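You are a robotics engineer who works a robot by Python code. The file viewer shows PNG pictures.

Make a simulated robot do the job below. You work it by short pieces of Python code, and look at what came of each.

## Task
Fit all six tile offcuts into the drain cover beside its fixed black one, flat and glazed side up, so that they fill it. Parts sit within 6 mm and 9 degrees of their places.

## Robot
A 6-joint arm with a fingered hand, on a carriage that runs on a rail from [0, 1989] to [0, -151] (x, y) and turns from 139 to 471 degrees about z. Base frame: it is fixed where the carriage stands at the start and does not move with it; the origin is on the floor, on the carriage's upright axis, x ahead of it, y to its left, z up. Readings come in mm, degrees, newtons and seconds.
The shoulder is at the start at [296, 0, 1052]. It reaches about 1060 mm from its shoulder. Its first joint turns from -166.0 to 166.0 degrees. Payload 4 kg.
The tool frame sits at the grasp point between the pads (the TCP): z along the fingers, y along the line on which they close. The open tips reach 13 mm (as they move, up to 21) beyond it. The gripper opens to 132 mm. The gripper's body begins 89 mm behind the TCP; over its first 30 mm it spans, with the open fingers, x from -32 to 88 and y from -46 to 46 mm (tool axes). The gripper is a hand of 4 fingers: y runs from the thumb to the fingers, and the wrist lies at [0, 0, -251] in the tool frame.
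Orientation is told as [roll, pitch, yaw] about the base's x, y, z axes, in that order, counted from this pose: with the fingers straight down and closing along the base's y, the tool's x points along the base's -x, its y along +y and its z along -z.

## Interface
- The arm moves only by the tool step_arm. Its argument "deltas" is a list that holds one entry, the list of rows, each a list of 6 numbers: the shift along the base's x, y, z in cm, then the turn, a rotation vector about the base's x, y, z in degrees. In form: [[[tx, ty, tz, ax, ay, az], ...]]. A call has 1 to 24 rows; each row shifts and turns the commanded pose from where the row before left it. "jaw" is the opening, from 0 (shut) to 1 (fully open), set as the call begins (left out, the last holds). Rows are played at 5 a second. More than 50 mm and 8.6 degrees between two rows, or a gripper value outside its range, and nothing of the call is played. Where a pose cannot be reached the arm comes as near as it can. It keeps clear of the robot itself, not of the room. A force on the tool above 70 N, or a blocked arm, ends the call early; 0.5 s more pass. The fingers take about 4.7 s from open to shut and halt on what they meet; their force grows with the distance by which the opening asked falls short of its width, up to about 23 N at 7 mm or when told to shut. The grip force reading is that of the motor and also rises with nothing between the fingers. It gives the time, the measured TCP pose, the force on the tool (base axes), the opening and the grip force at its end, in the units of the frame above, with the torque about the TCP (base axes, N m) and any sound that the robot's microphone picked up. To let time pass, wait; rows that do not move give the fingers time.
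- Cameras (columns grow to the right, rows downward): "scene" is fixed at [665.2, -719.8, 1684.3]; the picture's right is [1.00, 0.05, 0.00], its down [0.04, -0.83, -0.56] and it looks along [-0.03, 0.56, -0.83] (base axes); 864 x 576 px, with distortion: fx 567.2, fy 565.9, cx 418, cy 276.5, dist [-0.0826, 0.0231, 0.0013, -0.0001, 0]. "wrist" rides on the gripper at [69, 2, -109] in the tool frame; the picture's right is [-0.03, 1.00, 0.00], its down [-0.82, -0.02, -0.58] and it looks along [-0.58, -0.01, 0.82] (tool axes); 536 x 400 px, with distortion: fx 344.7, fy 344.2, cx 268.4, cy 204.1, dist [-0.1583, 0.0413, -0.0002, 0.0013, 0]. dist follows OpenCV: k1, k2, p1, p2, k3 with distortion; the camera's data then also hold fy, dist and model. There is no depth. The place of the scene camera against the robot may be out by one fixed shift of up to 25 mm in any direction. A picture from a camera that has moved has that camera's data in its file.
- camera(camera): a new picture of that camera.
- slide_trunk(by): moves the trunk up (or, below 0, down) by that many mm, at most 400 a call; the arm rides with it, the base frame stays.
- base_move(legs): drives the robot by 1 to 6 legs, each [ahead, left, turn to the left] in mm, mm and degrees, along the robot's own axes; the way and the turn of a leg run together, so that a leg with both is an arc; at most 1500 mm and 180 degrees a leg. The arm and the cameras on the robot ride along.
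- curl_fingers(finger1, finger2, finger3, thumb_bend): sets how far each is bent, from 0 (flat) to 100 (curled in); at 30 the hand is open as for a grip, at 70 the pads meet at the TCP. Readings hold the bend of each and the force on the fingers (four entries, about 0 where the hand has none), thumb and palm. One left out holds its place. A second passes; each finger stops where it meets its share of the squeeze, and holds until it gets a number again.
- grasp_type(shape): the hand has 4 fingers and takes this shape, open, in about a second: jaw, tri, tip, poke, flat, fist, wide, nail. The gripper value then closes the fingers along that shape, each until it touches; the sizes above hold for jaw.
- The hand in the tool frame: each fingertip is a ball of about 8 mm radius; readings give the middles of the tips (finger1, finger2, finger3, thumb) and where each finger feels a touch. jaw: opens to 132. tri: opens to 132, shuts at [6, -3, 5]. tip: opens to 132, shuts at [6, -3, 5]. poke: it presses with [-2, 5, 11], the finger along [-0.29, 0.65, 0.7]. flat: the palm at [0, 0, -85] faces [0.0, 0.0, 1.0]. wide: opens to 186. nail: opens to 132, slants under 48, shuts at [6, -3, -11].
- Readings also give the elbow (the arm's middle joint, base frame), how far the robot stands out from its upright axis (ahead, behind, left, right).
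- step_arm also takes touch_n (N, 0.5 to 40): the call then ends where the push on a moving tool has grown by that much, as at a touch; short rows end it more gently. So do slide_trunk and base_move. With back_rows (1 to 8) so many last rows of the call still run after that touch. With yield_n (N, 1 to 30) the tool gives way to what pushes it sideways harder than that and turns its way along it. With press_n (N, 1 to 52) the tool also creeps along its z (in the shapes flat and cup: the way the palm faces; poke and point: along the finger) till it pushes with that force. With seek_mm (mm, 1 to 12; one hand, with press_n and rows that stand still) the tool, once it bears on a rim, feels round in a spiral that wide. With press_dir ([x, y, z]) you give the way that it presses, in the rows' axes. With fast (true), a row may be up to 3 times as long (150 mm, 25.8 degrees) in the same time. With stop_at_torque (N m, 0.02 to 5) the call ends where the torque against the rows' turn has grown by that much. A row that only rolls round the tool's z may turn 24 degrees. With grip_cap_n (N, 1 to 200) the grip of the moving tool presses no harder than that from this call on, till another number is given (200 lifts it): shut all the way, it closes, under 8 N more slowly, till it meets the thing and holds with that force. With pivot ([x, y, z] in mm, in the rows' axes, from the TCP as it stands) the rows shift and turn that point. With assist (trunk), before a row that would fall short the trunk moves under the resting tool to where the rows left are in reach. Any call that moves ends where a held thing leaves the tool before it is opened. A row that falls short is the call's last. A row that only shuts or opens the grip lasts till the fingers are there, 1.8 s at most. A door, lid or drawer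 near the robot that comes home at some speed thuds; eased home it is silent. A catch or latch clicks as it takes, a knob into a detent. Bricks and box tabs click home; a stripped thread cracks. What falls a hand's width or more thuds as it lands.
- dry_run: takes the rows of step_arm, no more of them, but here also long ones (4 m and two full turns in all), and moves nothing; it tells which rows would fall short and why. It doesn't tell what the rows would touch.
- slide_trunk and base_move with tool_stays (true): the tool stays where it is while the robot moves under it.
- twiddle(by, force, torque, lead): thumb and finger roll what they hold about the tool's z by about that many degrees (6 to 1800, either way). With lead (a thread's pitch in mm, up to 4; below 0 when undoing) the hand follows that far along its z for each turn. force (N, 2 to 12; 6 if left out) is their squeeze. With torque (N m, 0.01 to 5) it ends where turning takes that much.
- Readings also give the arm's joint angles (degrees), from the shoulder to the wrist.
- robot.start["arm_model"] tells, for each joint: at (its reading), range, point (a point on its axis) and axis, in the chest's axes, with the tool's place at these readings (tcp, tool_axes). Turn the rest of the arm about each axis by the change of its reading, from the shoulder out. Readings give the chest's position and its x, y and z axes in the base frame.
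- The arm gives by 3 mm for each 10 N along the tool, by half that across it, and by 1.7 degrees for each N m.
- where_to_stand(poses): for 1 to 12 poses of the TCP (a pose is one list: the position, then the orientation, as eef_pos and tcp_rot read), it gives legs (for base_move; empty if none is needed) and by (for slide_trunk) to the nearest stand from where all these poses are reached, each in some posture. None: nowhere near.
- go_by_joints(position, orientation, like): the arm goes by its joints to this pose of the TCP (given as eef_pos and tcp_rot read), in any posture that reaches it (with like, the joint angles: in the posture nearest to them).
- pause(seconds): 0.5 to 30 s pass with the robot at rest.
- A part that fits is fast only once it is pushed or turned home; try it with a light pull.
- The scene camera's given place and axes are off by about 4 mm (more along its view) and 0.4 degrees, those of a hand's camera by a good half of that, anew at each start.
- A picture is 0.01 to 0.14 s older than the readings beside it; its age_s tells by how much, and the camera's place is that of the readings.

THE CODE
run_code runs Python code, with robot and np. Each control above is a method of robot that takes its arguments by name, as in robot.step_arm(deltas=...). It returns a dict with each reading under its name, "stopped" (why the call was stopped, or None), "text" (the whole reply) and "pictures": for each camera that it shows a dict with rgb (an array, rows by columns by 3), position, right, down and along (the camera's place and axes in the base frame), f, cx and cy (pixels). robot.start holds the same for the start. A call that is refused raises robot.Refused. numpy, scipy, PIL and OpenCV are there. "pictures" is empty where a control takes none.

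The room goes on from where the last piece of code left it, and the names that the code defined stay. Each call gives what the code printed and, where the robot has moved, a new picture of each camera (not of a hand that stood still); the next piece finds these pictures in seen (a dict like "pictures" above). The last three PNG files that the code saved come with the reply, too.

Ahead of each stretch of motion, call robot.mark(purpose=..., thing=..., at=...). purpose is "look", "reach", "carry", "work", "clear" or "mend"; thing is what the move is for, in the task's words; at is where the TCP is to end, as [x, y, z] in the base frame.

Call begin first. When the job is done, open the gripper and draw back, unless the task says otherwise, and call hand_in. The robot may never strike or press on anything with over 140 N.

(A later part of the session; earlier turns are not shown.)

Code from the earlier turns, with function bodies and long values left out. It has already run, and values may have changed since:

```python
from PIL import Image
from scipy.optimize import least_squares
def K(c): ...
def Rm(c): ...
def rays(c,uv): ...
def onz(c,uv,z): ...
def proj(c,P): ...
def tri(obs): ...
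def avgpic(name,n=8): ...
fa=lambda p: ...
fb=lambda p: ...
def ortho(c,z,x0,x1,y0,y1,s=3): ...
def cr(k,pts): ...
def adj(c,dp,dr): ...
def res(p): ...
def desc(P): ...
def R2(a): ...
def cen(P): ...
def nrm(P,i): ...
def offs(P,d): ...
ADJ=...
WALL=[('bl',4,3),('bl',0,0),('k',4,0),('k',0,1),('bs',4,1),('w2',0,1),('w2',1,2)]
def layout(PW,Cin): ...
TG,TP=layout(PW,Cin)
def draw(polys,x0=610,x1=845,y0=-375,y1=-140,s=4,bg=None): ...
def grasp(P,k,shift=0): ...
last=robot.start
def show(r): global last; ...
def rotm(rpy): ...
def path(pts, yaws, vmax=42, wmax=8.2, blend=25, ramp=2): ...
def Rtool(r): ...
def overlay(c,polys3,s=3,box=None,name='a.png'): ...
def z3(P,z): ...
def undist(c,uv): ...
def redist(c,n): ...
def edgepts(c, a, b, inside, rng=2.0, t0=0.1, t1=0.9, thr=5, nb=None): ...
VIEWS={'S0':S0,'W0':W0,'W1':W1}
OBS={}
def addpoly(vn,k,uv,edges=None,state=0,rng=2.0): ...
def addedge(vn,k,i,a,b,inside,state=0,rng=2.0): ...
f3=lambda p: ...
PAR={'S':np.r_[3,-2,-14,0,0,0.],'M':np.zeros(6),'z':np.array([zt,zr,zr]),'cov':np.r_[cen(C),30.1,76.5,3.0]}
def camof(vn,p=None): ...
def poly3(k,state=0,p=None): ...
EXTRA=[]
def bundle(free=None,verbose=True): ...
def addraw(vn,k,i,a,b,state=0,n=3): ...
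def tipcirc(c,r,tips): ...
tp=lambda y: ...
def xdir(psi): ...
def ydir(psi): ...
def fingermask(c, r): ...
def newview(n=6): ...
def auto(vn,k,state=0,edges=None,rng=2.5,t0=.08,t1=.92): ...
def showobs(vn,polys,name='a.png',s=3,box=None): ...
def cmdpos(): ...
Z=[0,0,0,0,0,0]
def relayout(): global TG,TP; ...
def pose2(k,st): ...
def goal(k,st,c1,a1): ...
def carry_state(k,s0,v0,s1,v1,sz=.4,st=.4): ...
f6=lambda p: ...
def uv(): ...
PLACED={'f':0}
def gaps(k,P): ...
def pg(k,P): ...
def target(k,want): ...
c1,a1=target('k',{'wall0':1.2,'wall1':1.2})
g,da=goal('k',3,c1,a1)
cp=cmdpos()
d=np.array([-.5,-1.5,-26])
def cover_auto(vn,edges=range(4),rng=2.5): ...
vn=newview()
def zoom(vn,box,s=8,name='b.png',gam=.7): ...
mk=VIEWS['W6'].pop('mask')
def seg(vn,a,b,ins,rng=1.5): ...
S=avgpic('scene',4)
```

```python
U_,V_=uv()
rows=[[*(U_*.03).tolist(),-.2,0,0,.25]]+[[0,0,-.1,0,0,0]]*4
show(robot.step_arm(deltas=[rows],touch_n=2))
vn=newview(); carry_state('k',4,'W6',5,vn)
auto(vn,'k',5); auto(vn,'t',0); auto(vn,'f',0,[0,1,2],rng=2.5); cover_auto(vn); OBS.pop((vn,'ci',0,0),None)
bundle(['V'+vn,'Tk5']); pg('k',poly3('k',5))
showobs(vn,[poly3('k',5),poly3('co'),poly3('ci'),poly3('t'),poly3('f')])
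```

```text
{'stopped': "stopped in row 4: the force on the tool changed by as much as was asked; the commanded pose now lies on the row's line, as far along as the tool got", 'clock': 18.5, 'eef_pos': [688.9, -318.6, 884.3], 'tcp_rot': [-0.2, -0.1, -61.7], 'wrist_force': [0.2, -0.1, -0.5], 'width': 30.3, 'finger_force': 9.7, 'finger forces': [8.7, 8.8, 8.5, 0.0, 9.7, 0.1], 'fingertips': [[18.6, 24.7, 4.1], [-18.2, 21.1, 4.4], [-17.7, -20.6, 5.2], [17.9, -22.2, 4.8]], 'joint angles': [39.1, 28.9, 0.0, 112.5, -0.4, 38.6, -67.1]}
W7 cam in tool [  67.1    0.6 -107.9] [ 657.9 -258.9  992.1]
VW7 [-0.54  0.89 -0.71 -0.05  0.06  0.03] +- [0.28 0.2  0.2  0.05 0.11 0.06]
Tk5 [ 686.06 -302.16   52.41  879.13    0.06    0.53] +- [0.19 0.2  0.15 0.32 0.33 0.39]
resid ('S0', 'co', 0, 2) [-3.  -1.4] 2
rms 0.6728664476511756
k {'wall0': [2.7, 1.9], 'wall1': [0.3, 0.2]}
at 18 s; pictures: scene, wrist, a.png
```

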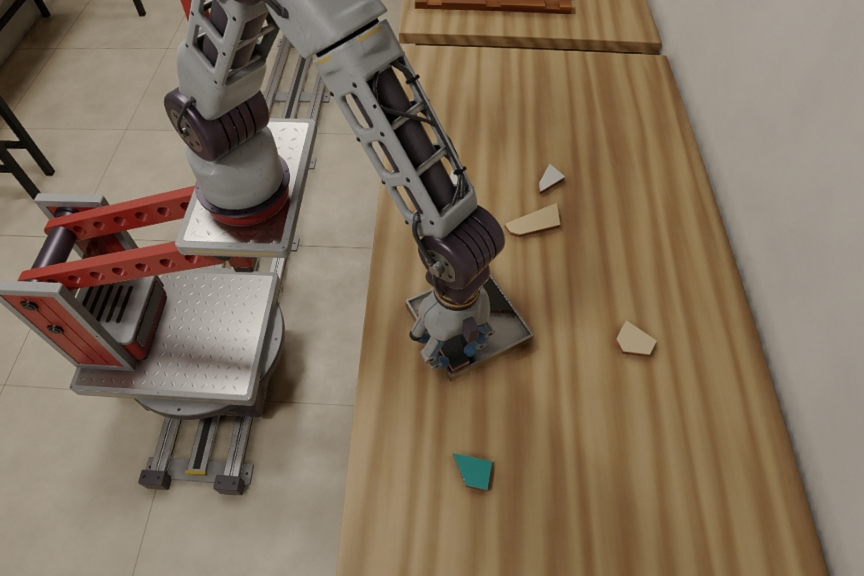

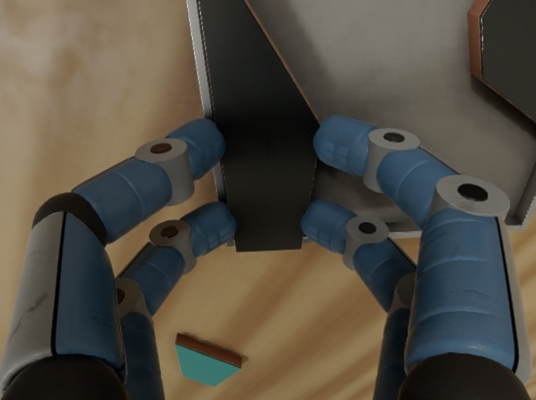

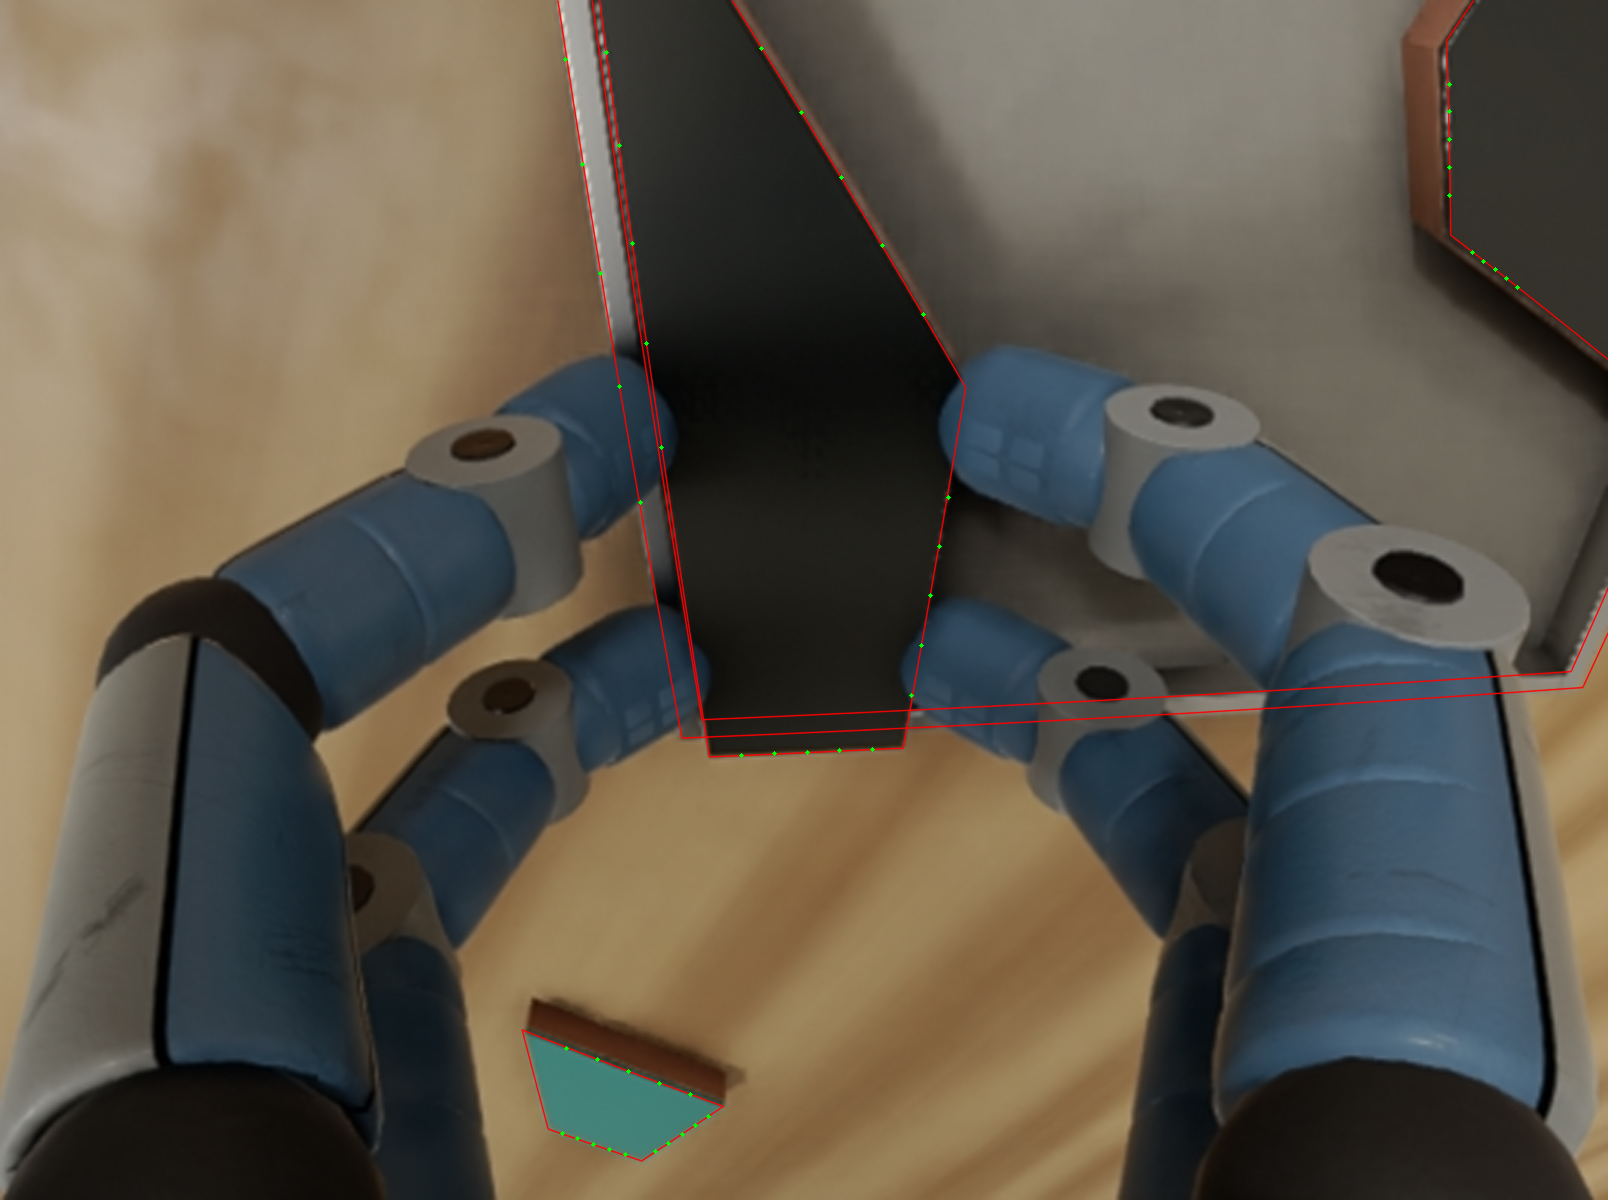

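```python
def segs(vn,k,i,colranges,state=0,rng=2.5,axis=0):
    c=camof(vn); c.pop('mask',None); P=poly3(k,state); a,b=P[i],P[(i+1)%len(P)]; ts=np.linspace(0,1,600); D=a+(b-a)*ts[:,None]; q=proj(c,D); out=[]
    for lo,hi in colranges:
        ok=np.where((q[:,axis]>lo)&(q[:,axis]<hi))[0]
        if len(ok)<2: continue
        ins=proj(c,D[ok].mean(0)-np.r_[nrm(P[:,:2],i),0]*(10 if k!='ci' else -10))[0]
        e=edgepts(c,q[ok[0]],q[ok[-1]],ins,rng,0,1)
        if e: out.append(e[0])
    if len(out)==1: OBS[(vn,k,state,i)]=(out[0],6,0)
    elif out: OBS[(vn,k,state,i)]=(np.array([out[0].mean(0),out[-1].mean(0)]),20,0)
def kmeas(vn,st):
    auto(vn,'k',st); auto(vn,'t',0); auto(vn,'f',0,[0,1,2],rng=2.5); auto(vn,'co',0,[0],3.5)
    for kk in('ci','co'): segs(vn,kk,1,[(393,417),(505,520)])
    bundle(['V'+vn,'Tk%d'%st]); pg('k',poly3('k',st))
kmeas('W7',5); print(cmdpos())
```

```text
VW7 [-0.78  1.36 -0.77 -0.11  0.06  0.06] +- [0.26 0.18 0.2  0.05 0.09 0.06]
Tk5 [ 685.89 -301.8    52.48  879.1     0.05    0.54] +- [0.19 0.2  0.15 0.32 0.34 0.39]
resid ('S0', 'co', 0, 2) [-3.  -1.4] 2
rms 0.6819306282988792
k {'wall0': [2.7, 2.0], 'wall1': [0.7, 0.6]}
[ 687.92114474 -320.97287027  883.87784456]
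at 18 s; pictures: scene, wrist
```

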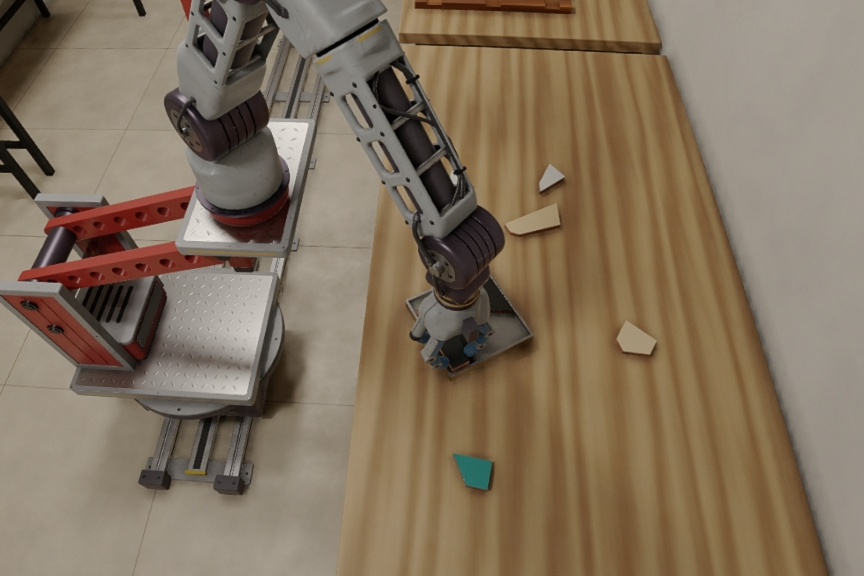

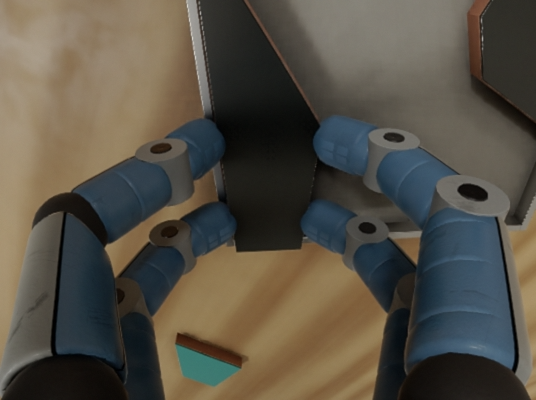

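```python
d=-1.2*U_+.7*V_
show(robot.step_arm(deltas=[[[d[0]/10,d[1]/10,0,0,0,.3],Z]]))
vn=newview(); carry_state('k',5,'W7',6,vn); kmeas(vn,6)
showobs(vn,[poly3('k',6),poly3('co'),poly3('ci'),poly3('t'),poly3('f')],s=2)
```

```text
{'stopped': None, 'clock': 19.1, 'eef_pos': [686.7, -320.5, 883.4], 'tcp_rot': [0.0, 0.1, -61.2], 'wrist_force': [2.4, 0.4, 2.8], 'width': 30.3, 'finger_force': 10.1, 'finger forces': [9.7, 9.8, 12.7, 0.1, 8.8, 0.0], 'fingertips': [[18.6, 24.7, 4.1], [-17.3, 21.7, 5.2], [-18.3, -20.1, 4.8], [17.9, -22.2, 4.8]], 'joint angles': [39.3, 28.8, 0.0, 112.5, 0.1, 38.7, -68.2]}
W8 cam in tool [  69.7    1.4 -109.3] [ 654.4 -258.9  992.8]
VW8 [ 0.31  0.25 -1.36 -0.05 -0.04  0.13] +- [0.26 0.18 0.2  0.04 0.09 0.06]
Tk6 [ 684.12 -301.72   53.14  879.42    0.37    0.46] +- [0.2  0.2  0.14 0.32 0.32 0.39]
resid ('S0', 'co', 0, 2) [-3.  -1.4] 2
resid ('W8', 'f', 0, 2) [-1.4  4. ] 16
rms 0.7248115950552872
k {'wall0': [0.4, 1.1], 'wall1': [1.4, 1.6]}
at 19 s; pictures: scene, wrist, a.png
```

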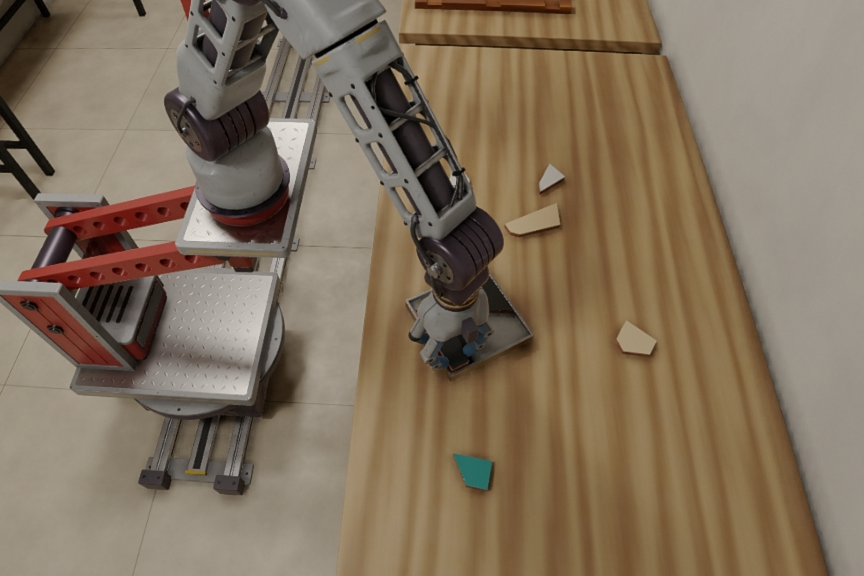

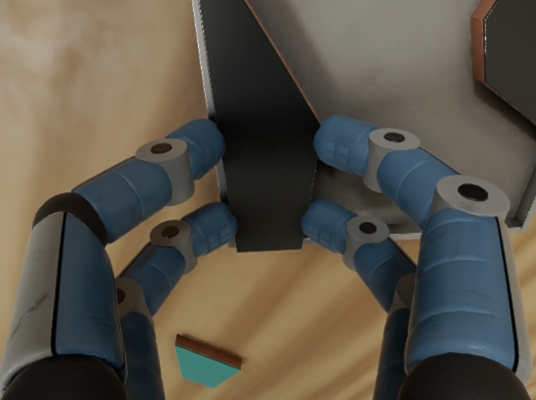

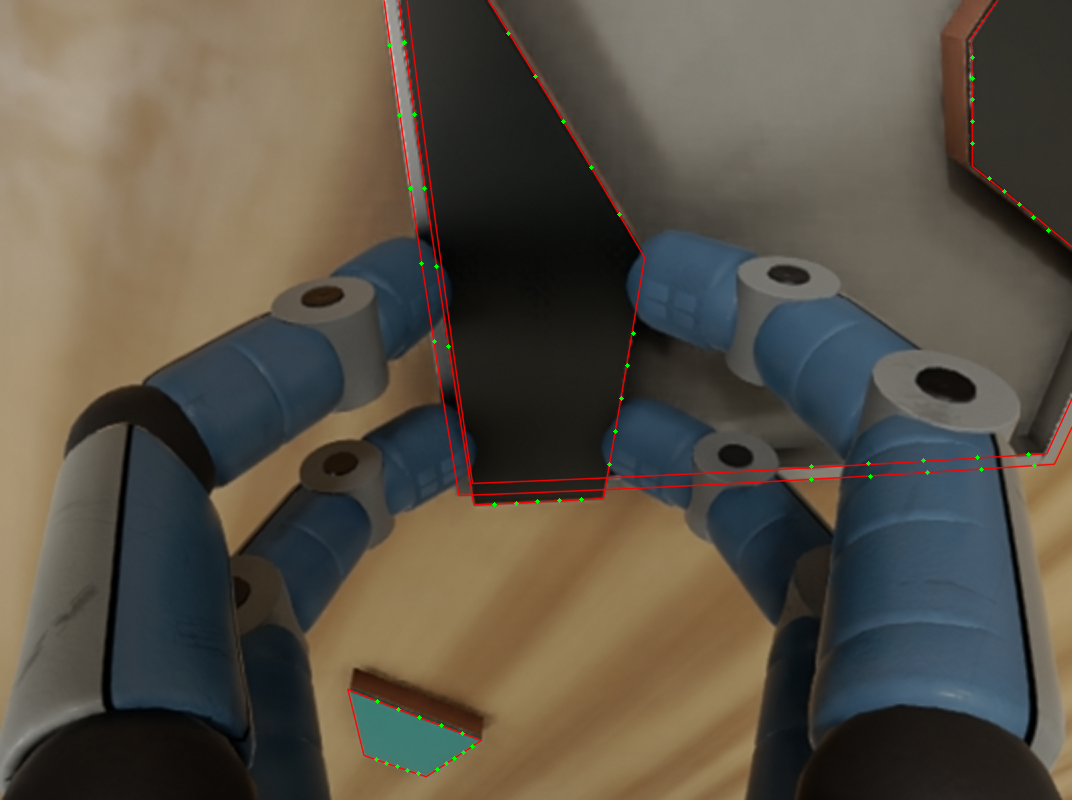

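```python
d=.3*U_
show(robot.step_arm(deltas=[[[d[0]/10,d[1]/10,.02,0,0,-.25]]]))
robot.mark(purpose='clear',thing='black tile offcut',at=last['eef_pos'])
show(robot.step_arm(deltas=[[Z]],jaw=46/132))
```

```text
{'stopped': None, 'clock': 19.6, 'eef_pos': [687.0, -320.5, 883.7], 'tcp_rot': [0.0, 0.1, -61.3], 'wrist_force': [-0.6, -0.4, 1.3], 'width': 30.2, 'finger_force': 9.8, 'finger forces': [8.8, 8.9, 10.0, 0.0, 9.8, 0.1], 'fingertips': [[18.6, 24.7, 4.1], [-17.3, 21.7, 5.2], [-18.0, -20.6, 5.1], [17.9, -22.2, 4.8]], 'joint angles': [39.3, 28.9, 0.0, 112.4, 0.0, 38.8, -68.0]}
{'stopped': None, 'clock': 21.0, 'eef_pos': [688.5, -319.4, 883.4], 'tcp_rot': [0.0, 0.1, -61.2], 'wrist_force': [-0.4, 0.3, 0.6], 'width': 46.1, 'finger_force': 0.1, 'finger forces': [0.0, 0.0, 0.0, 0.0, 0.0, 0.1], 'fingertips': [[17.6, 31.5, 4.6], [-18.2, 30.8, 4.8], [-18.2, -31.0, 5.2], [19.4, -31.6, 5.5]], 'joint angles': [39.3, 28.9, 0.0, 112.4, 0.1, 38.8, -68.2]}
at 21 s; pictures: scene, wrist
```

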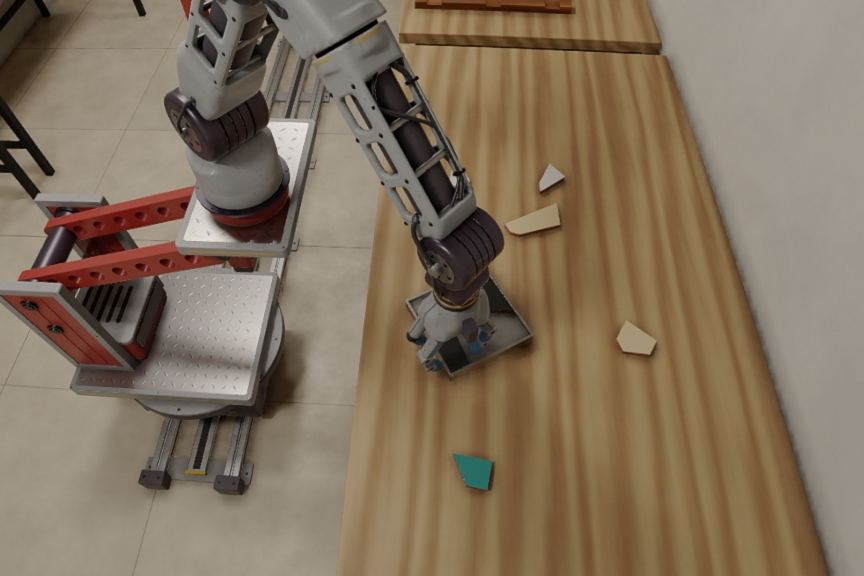

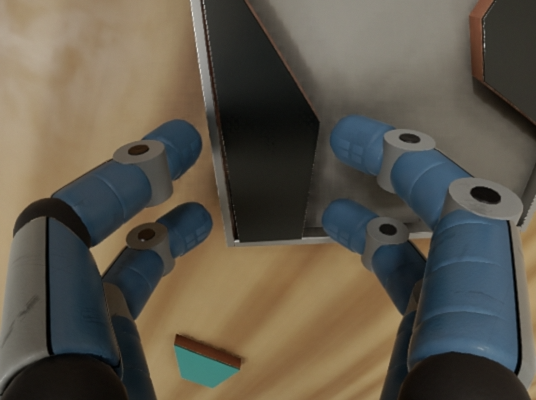

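```python
vn=newview(); PAR['Tk7']=PAR['Tk6'][:3]+np.r_[1.2*U_,0]
auto(vn,'k',7,rng=4); auto(vn,'t',0); auto(vn,'f',0,[0,1,2],rng=2.5); auto(vn,'co',0,[0],3.5); auto(vn,'ci',0,[0],2.5)
for kk in('ci','co'): segs(vn,kk,1,[(240,325),(410,428)])
bundle(['V'+vn,'Tk7']); auto(vn,'k',7,rng=1.5); OBS.pop((vn,'k',7,0),None); bundle(verbose=False); pg('k',poly3('k',7)); print(PAR['z'],PAR['cov'],PAR['Tk7'])
showobs(vn,[poly3('k',7),poly3('co'),poly3('ci'),poly3('t'),poly3('f')],s=5,box=(170,0,400,260))
zoom(vn,(170,0,400,260),5)
```

```text
W9 cam in tool [  69.1    0.1 -110.3] [ 655.4 -259.   993.8]
VW9 [ 0.08  0.32 -1.52 -0.04 -0.04  0.09] +- [0.26 0.21 0.2  0.07 0.11 0.05]
Tk7 [ 684.83 -301.3    53.53] +- [0.22 0.24 0.16]
resid ('S0', 'co', 0, 2) [-3.  -1.4] 2
resid ('W8', 'f', 0, 2) [-1.4  4. ] 16
resid ('W9', 'k', 7, 1) [0.1 2.9] 53
resid ('W9', 't', 0, 3) [2.7 2.7] 9
resid ('W9', 'f', 0, 1) [-3.6 -0.1] 54
resid ('W9', 'f', 0, 2) [0.6 4.4] 13
resid ('W9', 'co', 0, 0) [2.7 2.9] 44
resid ('W9', 'ci', 0, 0) [-2.7  0.4] 45
resid ('W9', 'co', 0, 1) [ -8.6 -11.8] 20
rms 1.2447554701395431
resid ('S0', 'co', 0, 2) [-2.8 -1.3] 2
resid ('W9', 'f', 0, 1) [-3.6  0.3] 54
resid ('W9', 'f', 0, 2) [-0.  3.] 13
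resid ('W9', 'ci', 0, 0) [-2.7  0. ] 45
resid ('W9', 'co', 0, 1) [ -7.9 -11.1] 20
rms 1.1519607176049718
k {'wall0': [0.8, 2.4], 'wall1': [1.0, 1.5]}
[860.26468108 870.53617349 871.84756023] [ 715.25602138 -262.52286967   30.45546953   75.01985128    3.74069147] [ 684.81311166 -301.50779506   53.49936539]
at 21 s; pictures: a.png, b.png
```

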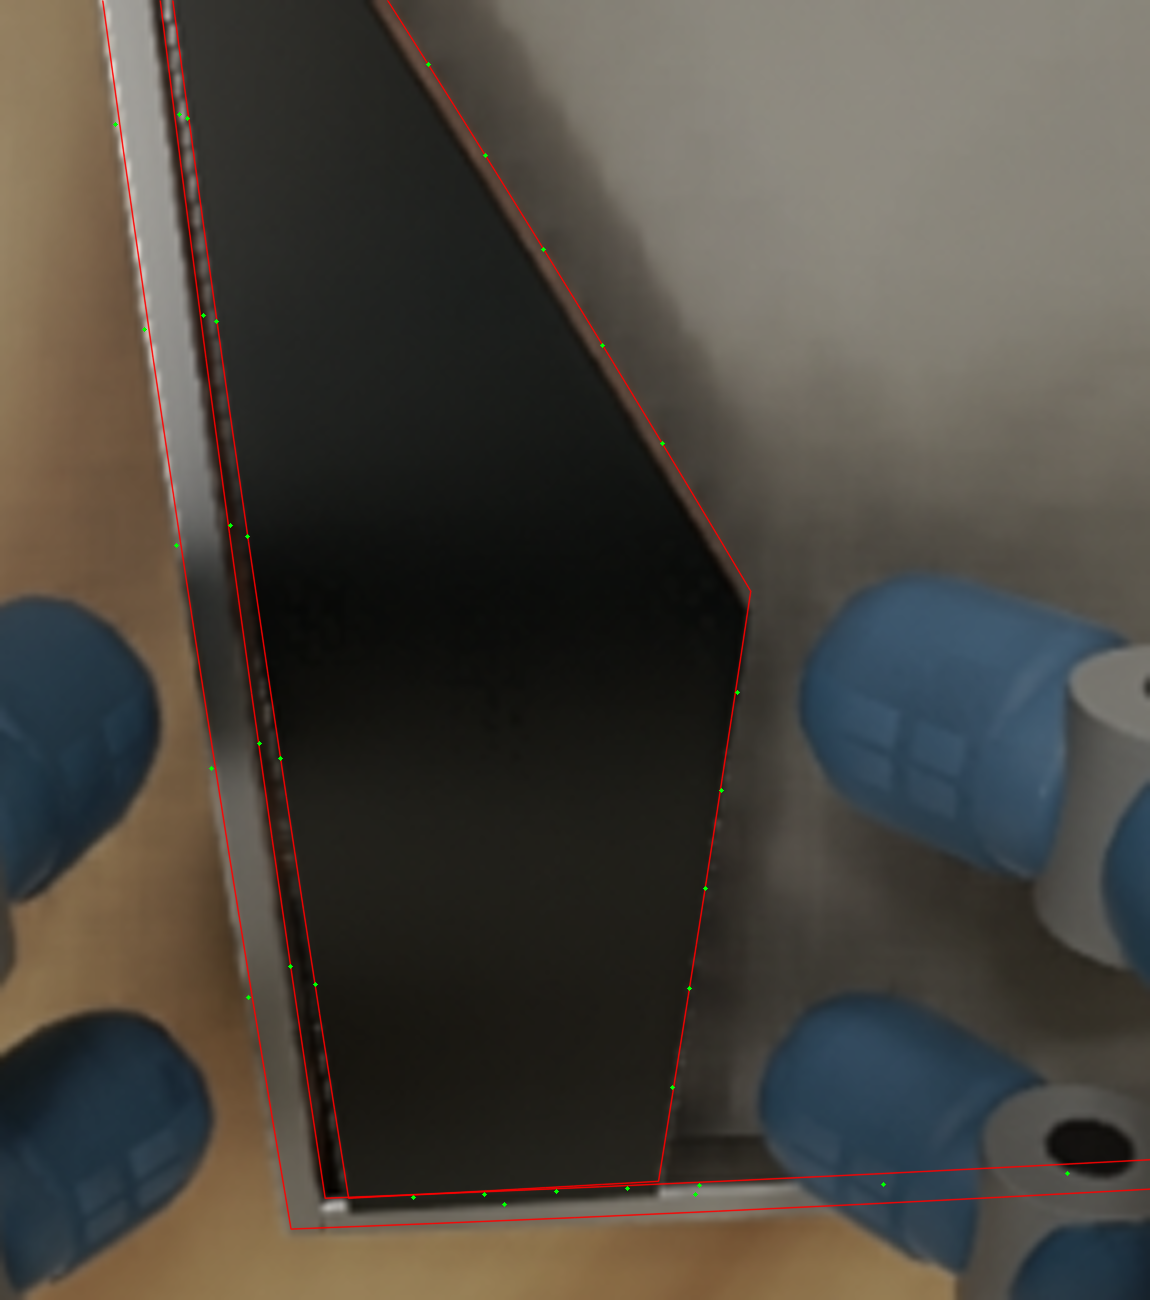

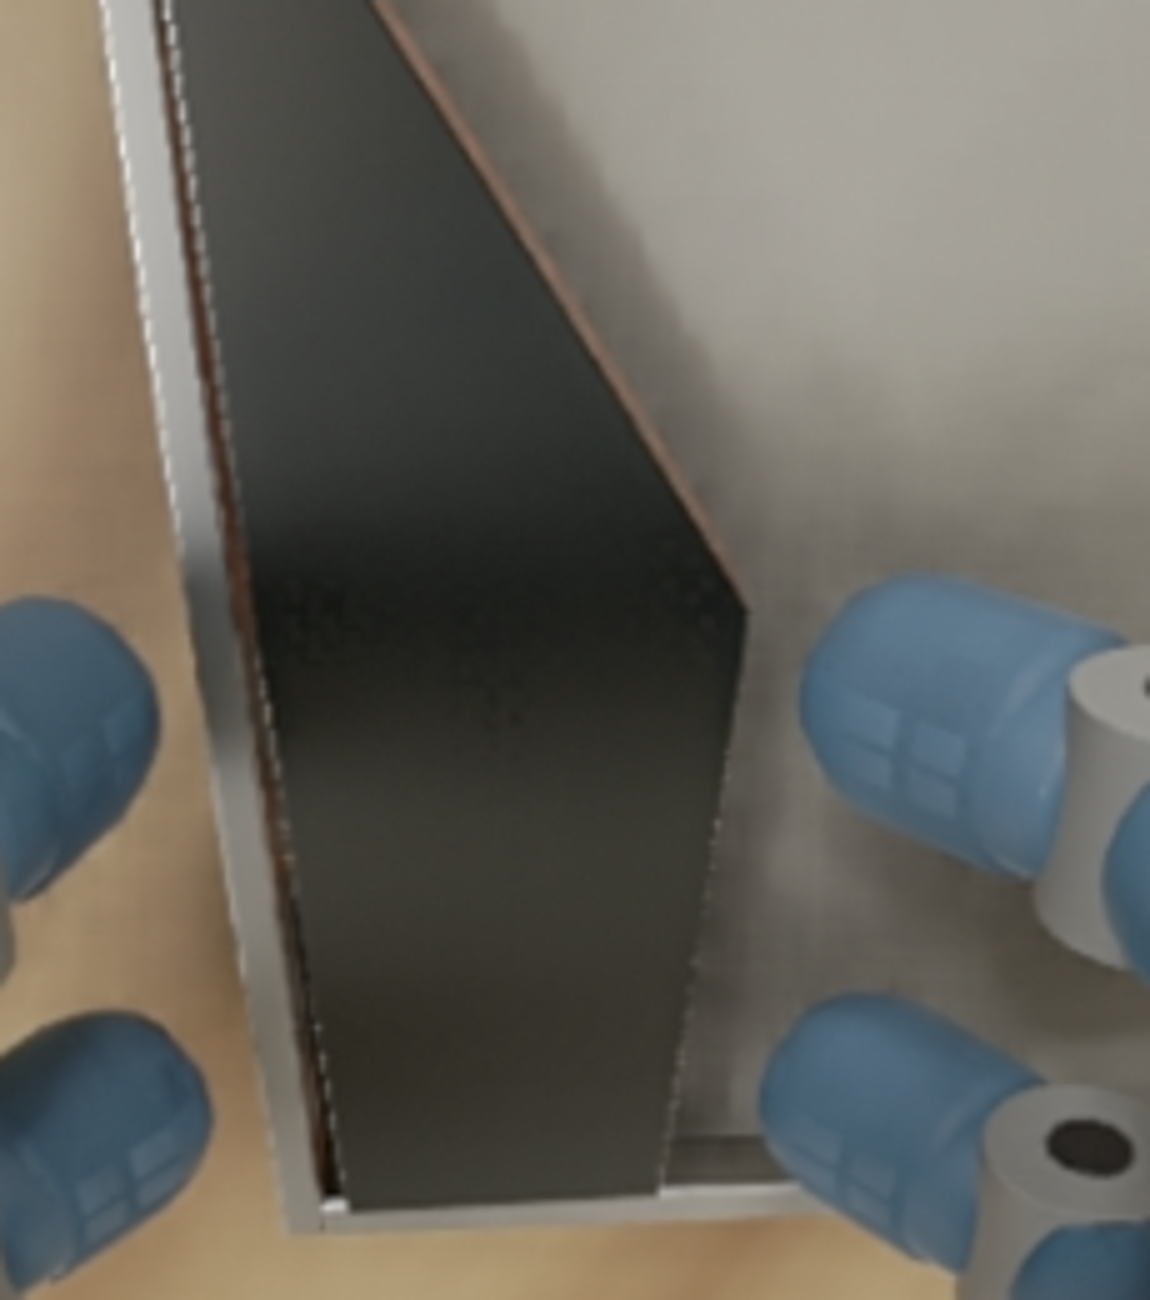

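```python
def row(dxy,dz=0,da=0): return [float(dxy[0])/10,float(dxy[1])/10,float(dz)/10,0.,0.,float(da)]
p=np.array(last['eef_pos'])
robot.mark(purpose='work',thing='black tile offcut',at=np.r_[p[:2]-8*U_-2*V_,p[2]-4].tolist())
rows=[row(-1.8*U_,-2),row(-1.8*U_,-2)]+[row(-1.0*U_-.5*V_)]*6
show(robot.step_arm(deltas=[rows],touch_n=2))
vn=newview(); zoom(vn,(170,0,400,260),5)
```

```text
{'stopped': "stopped in row 8: the force on the tool changed by as much as was asked; the commanded pose now lies on the row's line, as far along as the tool got", 'clock': 23.2, 'eef_pos': [680.6, -325.7, 880.9], 'tcp_rot': [0.1, 0.2, -61.3], 'wrist_force': [2.2, 1.5, 1.0], 'width': 46.4, 'finger_force': 0.1, 'finger forces': [2.1, 0.0, 0.1, 0.0, 0.1, 0.1], 'fingertips': [[18.4, 32.7, 4.1], [-18.2, 30.8, 4.8], [-18.2, -31.0, 5.2], [19.4, -31.6, 5.5]], 'joint angles': [40.4, 29.0, 0.0, 112.8, 0.2, 38.3, -69.3]}
W10 cam in tool [  69.9    0.6 -108.7] [ 647.6 -264.5  989.8]
at 23 s; pictures: scene, wrist, b.png
```

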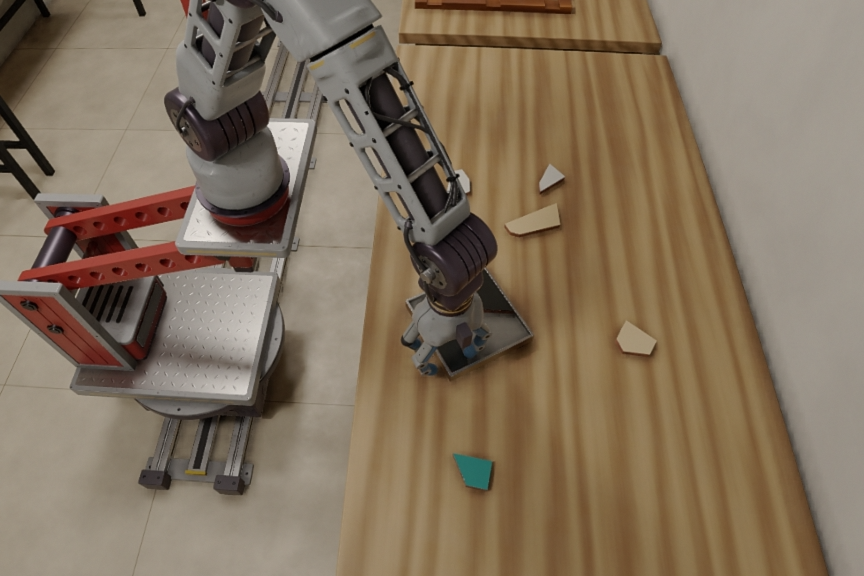

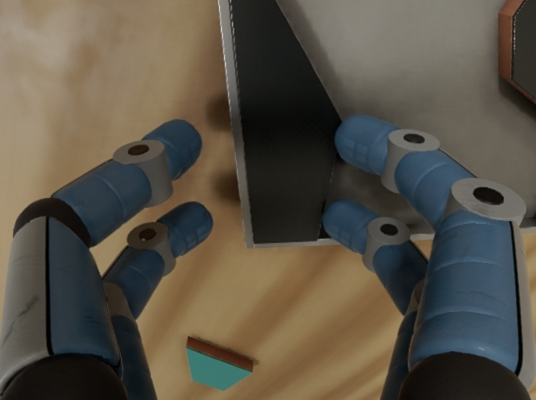

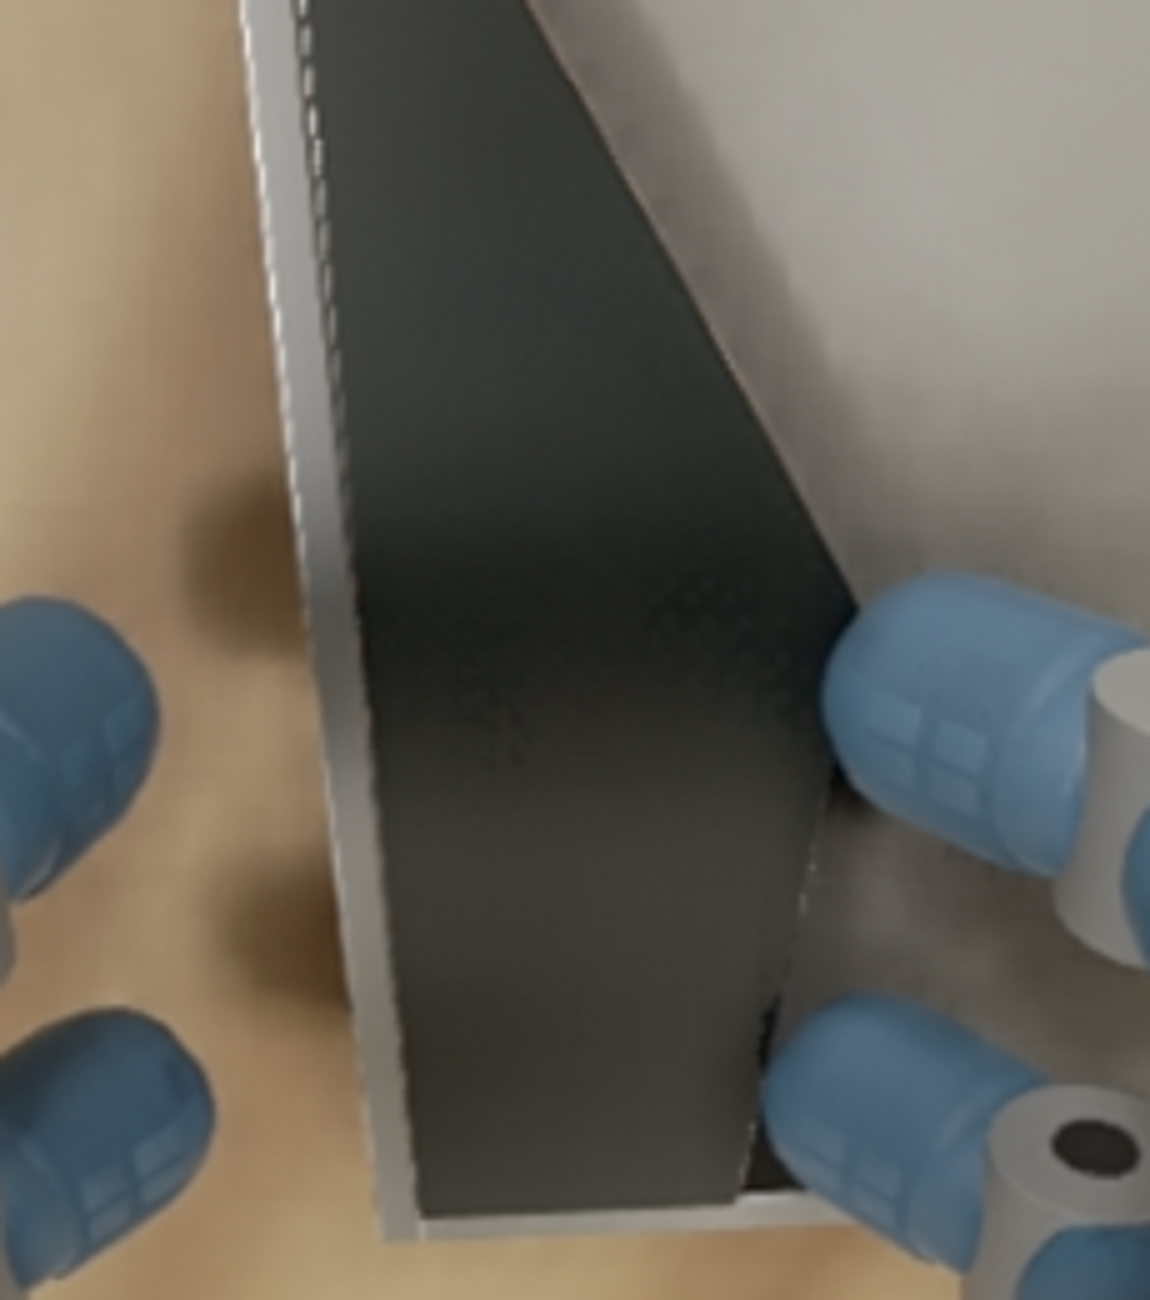

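```python
# tiles stand a little proud of the rim: drop that prior and the bad edges
import inspect
for e in list(EXTRA):
    q={**PAR,'z':PAR['z']+[0,0,1.]}
    if abs(np.sum(np.array(e(q))-np.array(e(PAR))))>1: EXTRA.remove(e)
for key in[('W9','co',0,1),('W9','k',7,2),('W9','ci',0,0),('W8','f',0,2),('W9','f',0,2),('W9','ci',0,1)]: OBS.pop(key,None)
f5=lambda p:np.array([170,0])+(np.array(p,float)+.5)/5-.5
addraw('W9','co',1,f5((288,1234)),f5((805,1212)),n=30); addraw('W9','ci',1,f5((325,1202)),f5((790,1183)),n=10)
addraw('W9','ci',0,f5((153,0)),f5((320,1200)),n=30); addraw('W9','k',2,f5((748,608)),f5((372,0)),7,30); addraw('W9','k',0,f5((347,1212)),f5((660,1197)),7,30)
PAR['Tk8']=PAR['Tk7']+np.r_[-1.2*U_-.5*V_,-.8]
addraw('W10','co',1,f5((385,1242)),f5((825,1222)),n=30); addraw('W10','co',0,f5((239,0)),f5((385,1242)),n=30)
addraw('W10','k',2,f5((856,604)),f5((526,0)),8,30); addraw('W10','k',0,f5((420,1221)),f5((738,1204)),8,30); addraw('W10','k',1,f5((739,1204)),f5((830,785)),8,20); addraw('W10','k',4,f5((298,0)),f5((420,1221)),8,20)
auto('W10','t'); auto('W10','f',0,[1])
PLACED['k']=8
m,psi,w,mg=grasp(poly3('bl')[:,:2],'bl'); psi-=180; print(m,psi,w)
robot.mark(purpose='reach',thing='long beige tile offcut',at=[float(m[0]),float(m[1]),864.])
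cur=np.array(last['eef_pos']); y0=last['tcp_rot'][2]
rows=[row(1.5*U_,1)]+path([cur+np.r_[1.5*U_,1],cur+np.r_[3*U_,38],[m[0],m[1],915]],[y0,y0,psi],ramp=1,blend=18)
show(robot.step_arm(deltas=[rows],jaw=60/132))
vn=newview(); auto(vn,'bl',rng=5)
bundle(verbose=False); print(PAR['z'],PAR['cov'],PAR['M'],PAR['S']); pg('k',poly3('k',8))
showobs(vn,[poly3('bl'),poly3('co'),poly3('ci'),poly3('f'),poly3('w1'),poly3('w2'),poly3('k',8)])
```

```text
[838.45370929 -49.21284363] -155.60691823137074 40.61986628786487
{'stopped': None, 'clock': 26.7, 'eef_pos': [836.7, -46.6, 912.9], 'tcp_rot': [0.2, 0.1, -155.9], 'wrist_force': [0.2, 0.6, 0.0], 'width': 59.3, 'finger_force': 0.0, 'finger forces': [0.0, 0.1, 0.1, 0.0, 0.0, 0.0], 'fingertips': [[18.2, 38.1, 4.6], [-18.2, 38.7, 5.0], [-18.0, -38.1, 4.8], [18.8, -38.4, 4.9]], 'joint angles': [5.0, 29.9, 0.0, 104.4, -0.2, 45.5, 61.0]}
W11 cam in tool [  68.6    2.9 -109.9] [ 900.2  -21.  1022.9]
resid ('S0', 'co', 0, 2) [-3.1 -1.5] 2
resid ('W9', 't', 0, 3) [3.4 3.4] 9
resid ('W9', 'f', 0, 1) [-2.7  1.1] 54
rms 0.7366981999456673
[860.27436312 870.25702493 872.10629688] [ 715.23888603 -262.4641475    30.48311987   75.1502314     3.69271587] [ 0.27963479 -1.10575564 -1.41850778 -0.0162873  -0.02485024  0.01229517] [ -7.00681965   6.36199319 -28.72166005  -0.29421684   0.08764224  -0.09281847]
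k {'wall0': [0.3, 0.0], 'wall1': [0.5, 0.6]}
at 27 s; pictures: scene, wrist, a.png
```

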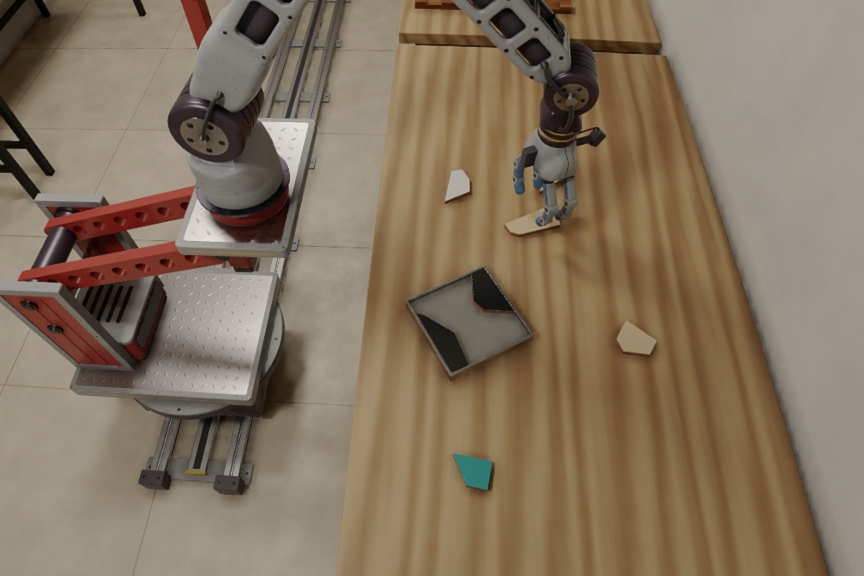

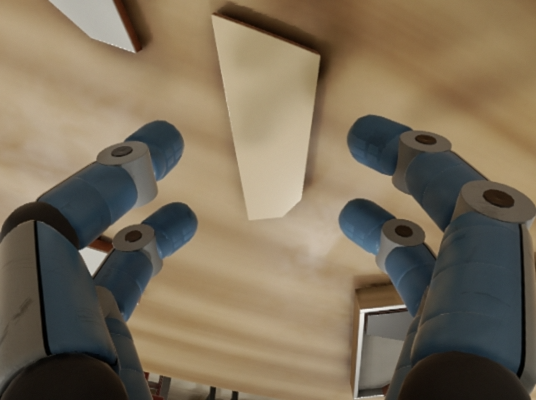

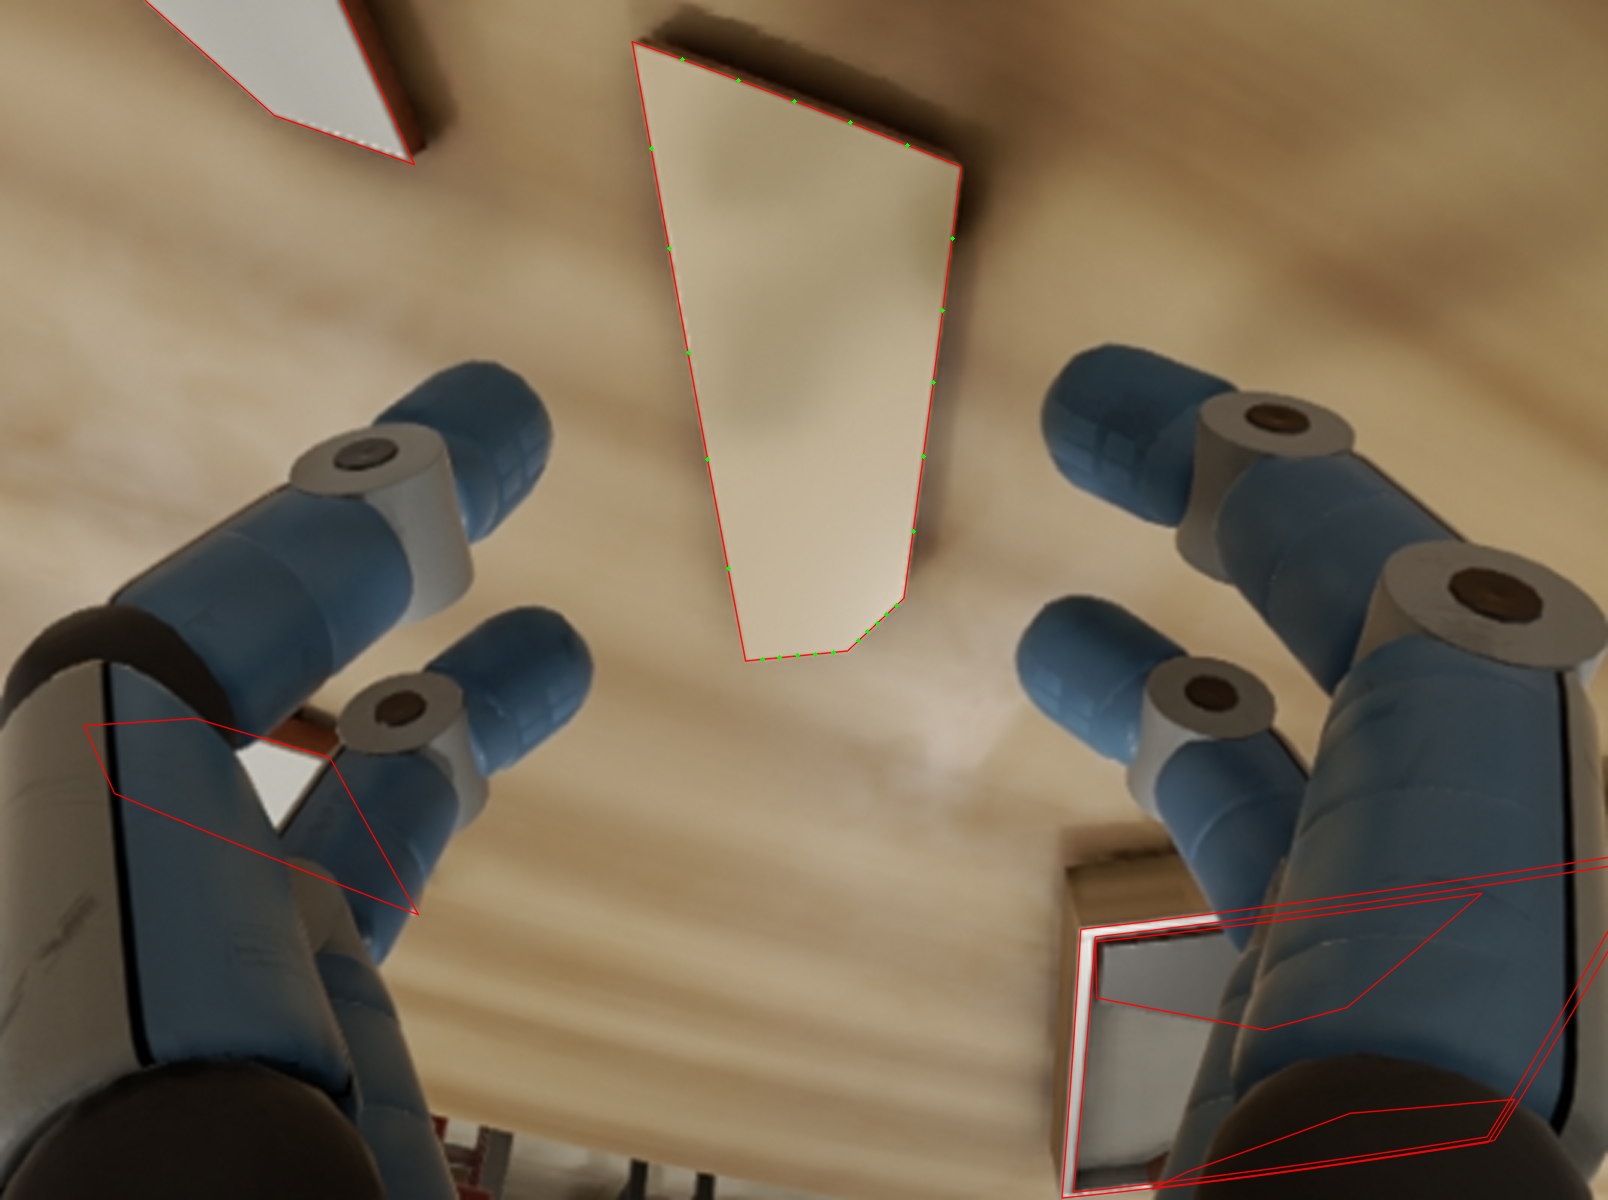

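```python
auto('W11','w2',0,[0,2,3]); segs('W11','co',2,[(364,402)]); segs('W11','co',3,[(314,345),(360,392)],axis=1)
OBS.pop(('W9','t',0,3),None)
for i in range(4): OBS[('S0','co',0,i)]=(OBS[('S0','co',0,i)][0],.5,0)
bundle(verbose=False); print(PAR['z'],PAR['cov'],PAR['M'],PAR['VW11'])
m,psi,w,mg=grasp(poly3('bl')[:,:2],'bl'); psi-=180; cp=cmdpos(); print(m,psi,w,cp)
y0=last['tcp_rot'][2]
rows=path([cp,[m[0],m[1],885],[m[0],m[1],867.5]],[y0,psi,psi],vmax=22,ramp=1)
show(robot.step_arm(deltas=[rows]))
vn=newview(); auto(vn,'bl',rng=5); bundle(['V'+vn]); showobs(vn,[poly3('bl')],s=2)
```

```text
resid ('W9', 'f', 0, 1) [-2.7  1.1] 54
rms 0.639099373593307
[860.27436073 870.1975228  871.98039074] [ 715.32911561 -262.33790009   30.47749606   75.22496719    3.69945376] [ 0.33834564 -1.11037952 -1.44949072 -0.01004406 -0.02400946  0.01223322] [ 0.08255224 -0.00571227  0.08832791 -0.00462849  0.00235822  0.02493569]
[838.13961386 -49.47378233] -155.6552115702199 40.06327010201793 [838.77224488 -49.75126794 913.82435239]
{'stopped': None, 'clock': 27.9, 'eef_pos': [837.8, -48.4, 865.7], 'tcp_rot': [0.1, 0.0, -155.7], 'wrist_force': [-0.4, -0.7, -0.2], 'width': 59.3, 'finger_force': 0.0, 'finger forces': [0.0, 0.0, 0.1, 0.1, 0.1, 0.1], 'fingertips': [[18.2, 38.1, 4.6], [-18.2, 38.7, 5.0], [-18.0, -38.1, 4.8], [18.8, -38.4, 4.9]], 'joint angles': [5.1, 34.2, 0.0, 105.7, -0.1, 39.9, 60.7]}
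W12 cam in tool [  68.9    2.8 -109.5] [901.7 -22.4 975.2]
VW12 [-0.52 -0.03  0.32  0.01  0.    0.06] +- [0.2  0.25 0.27 0.1  0.1  0.08]
resid ('W9', 'f', 0, 1) [-2.7  1.1] 54
rms 0.6374442199344692
at 28 s; pictures: scene, wrist, a.png
```

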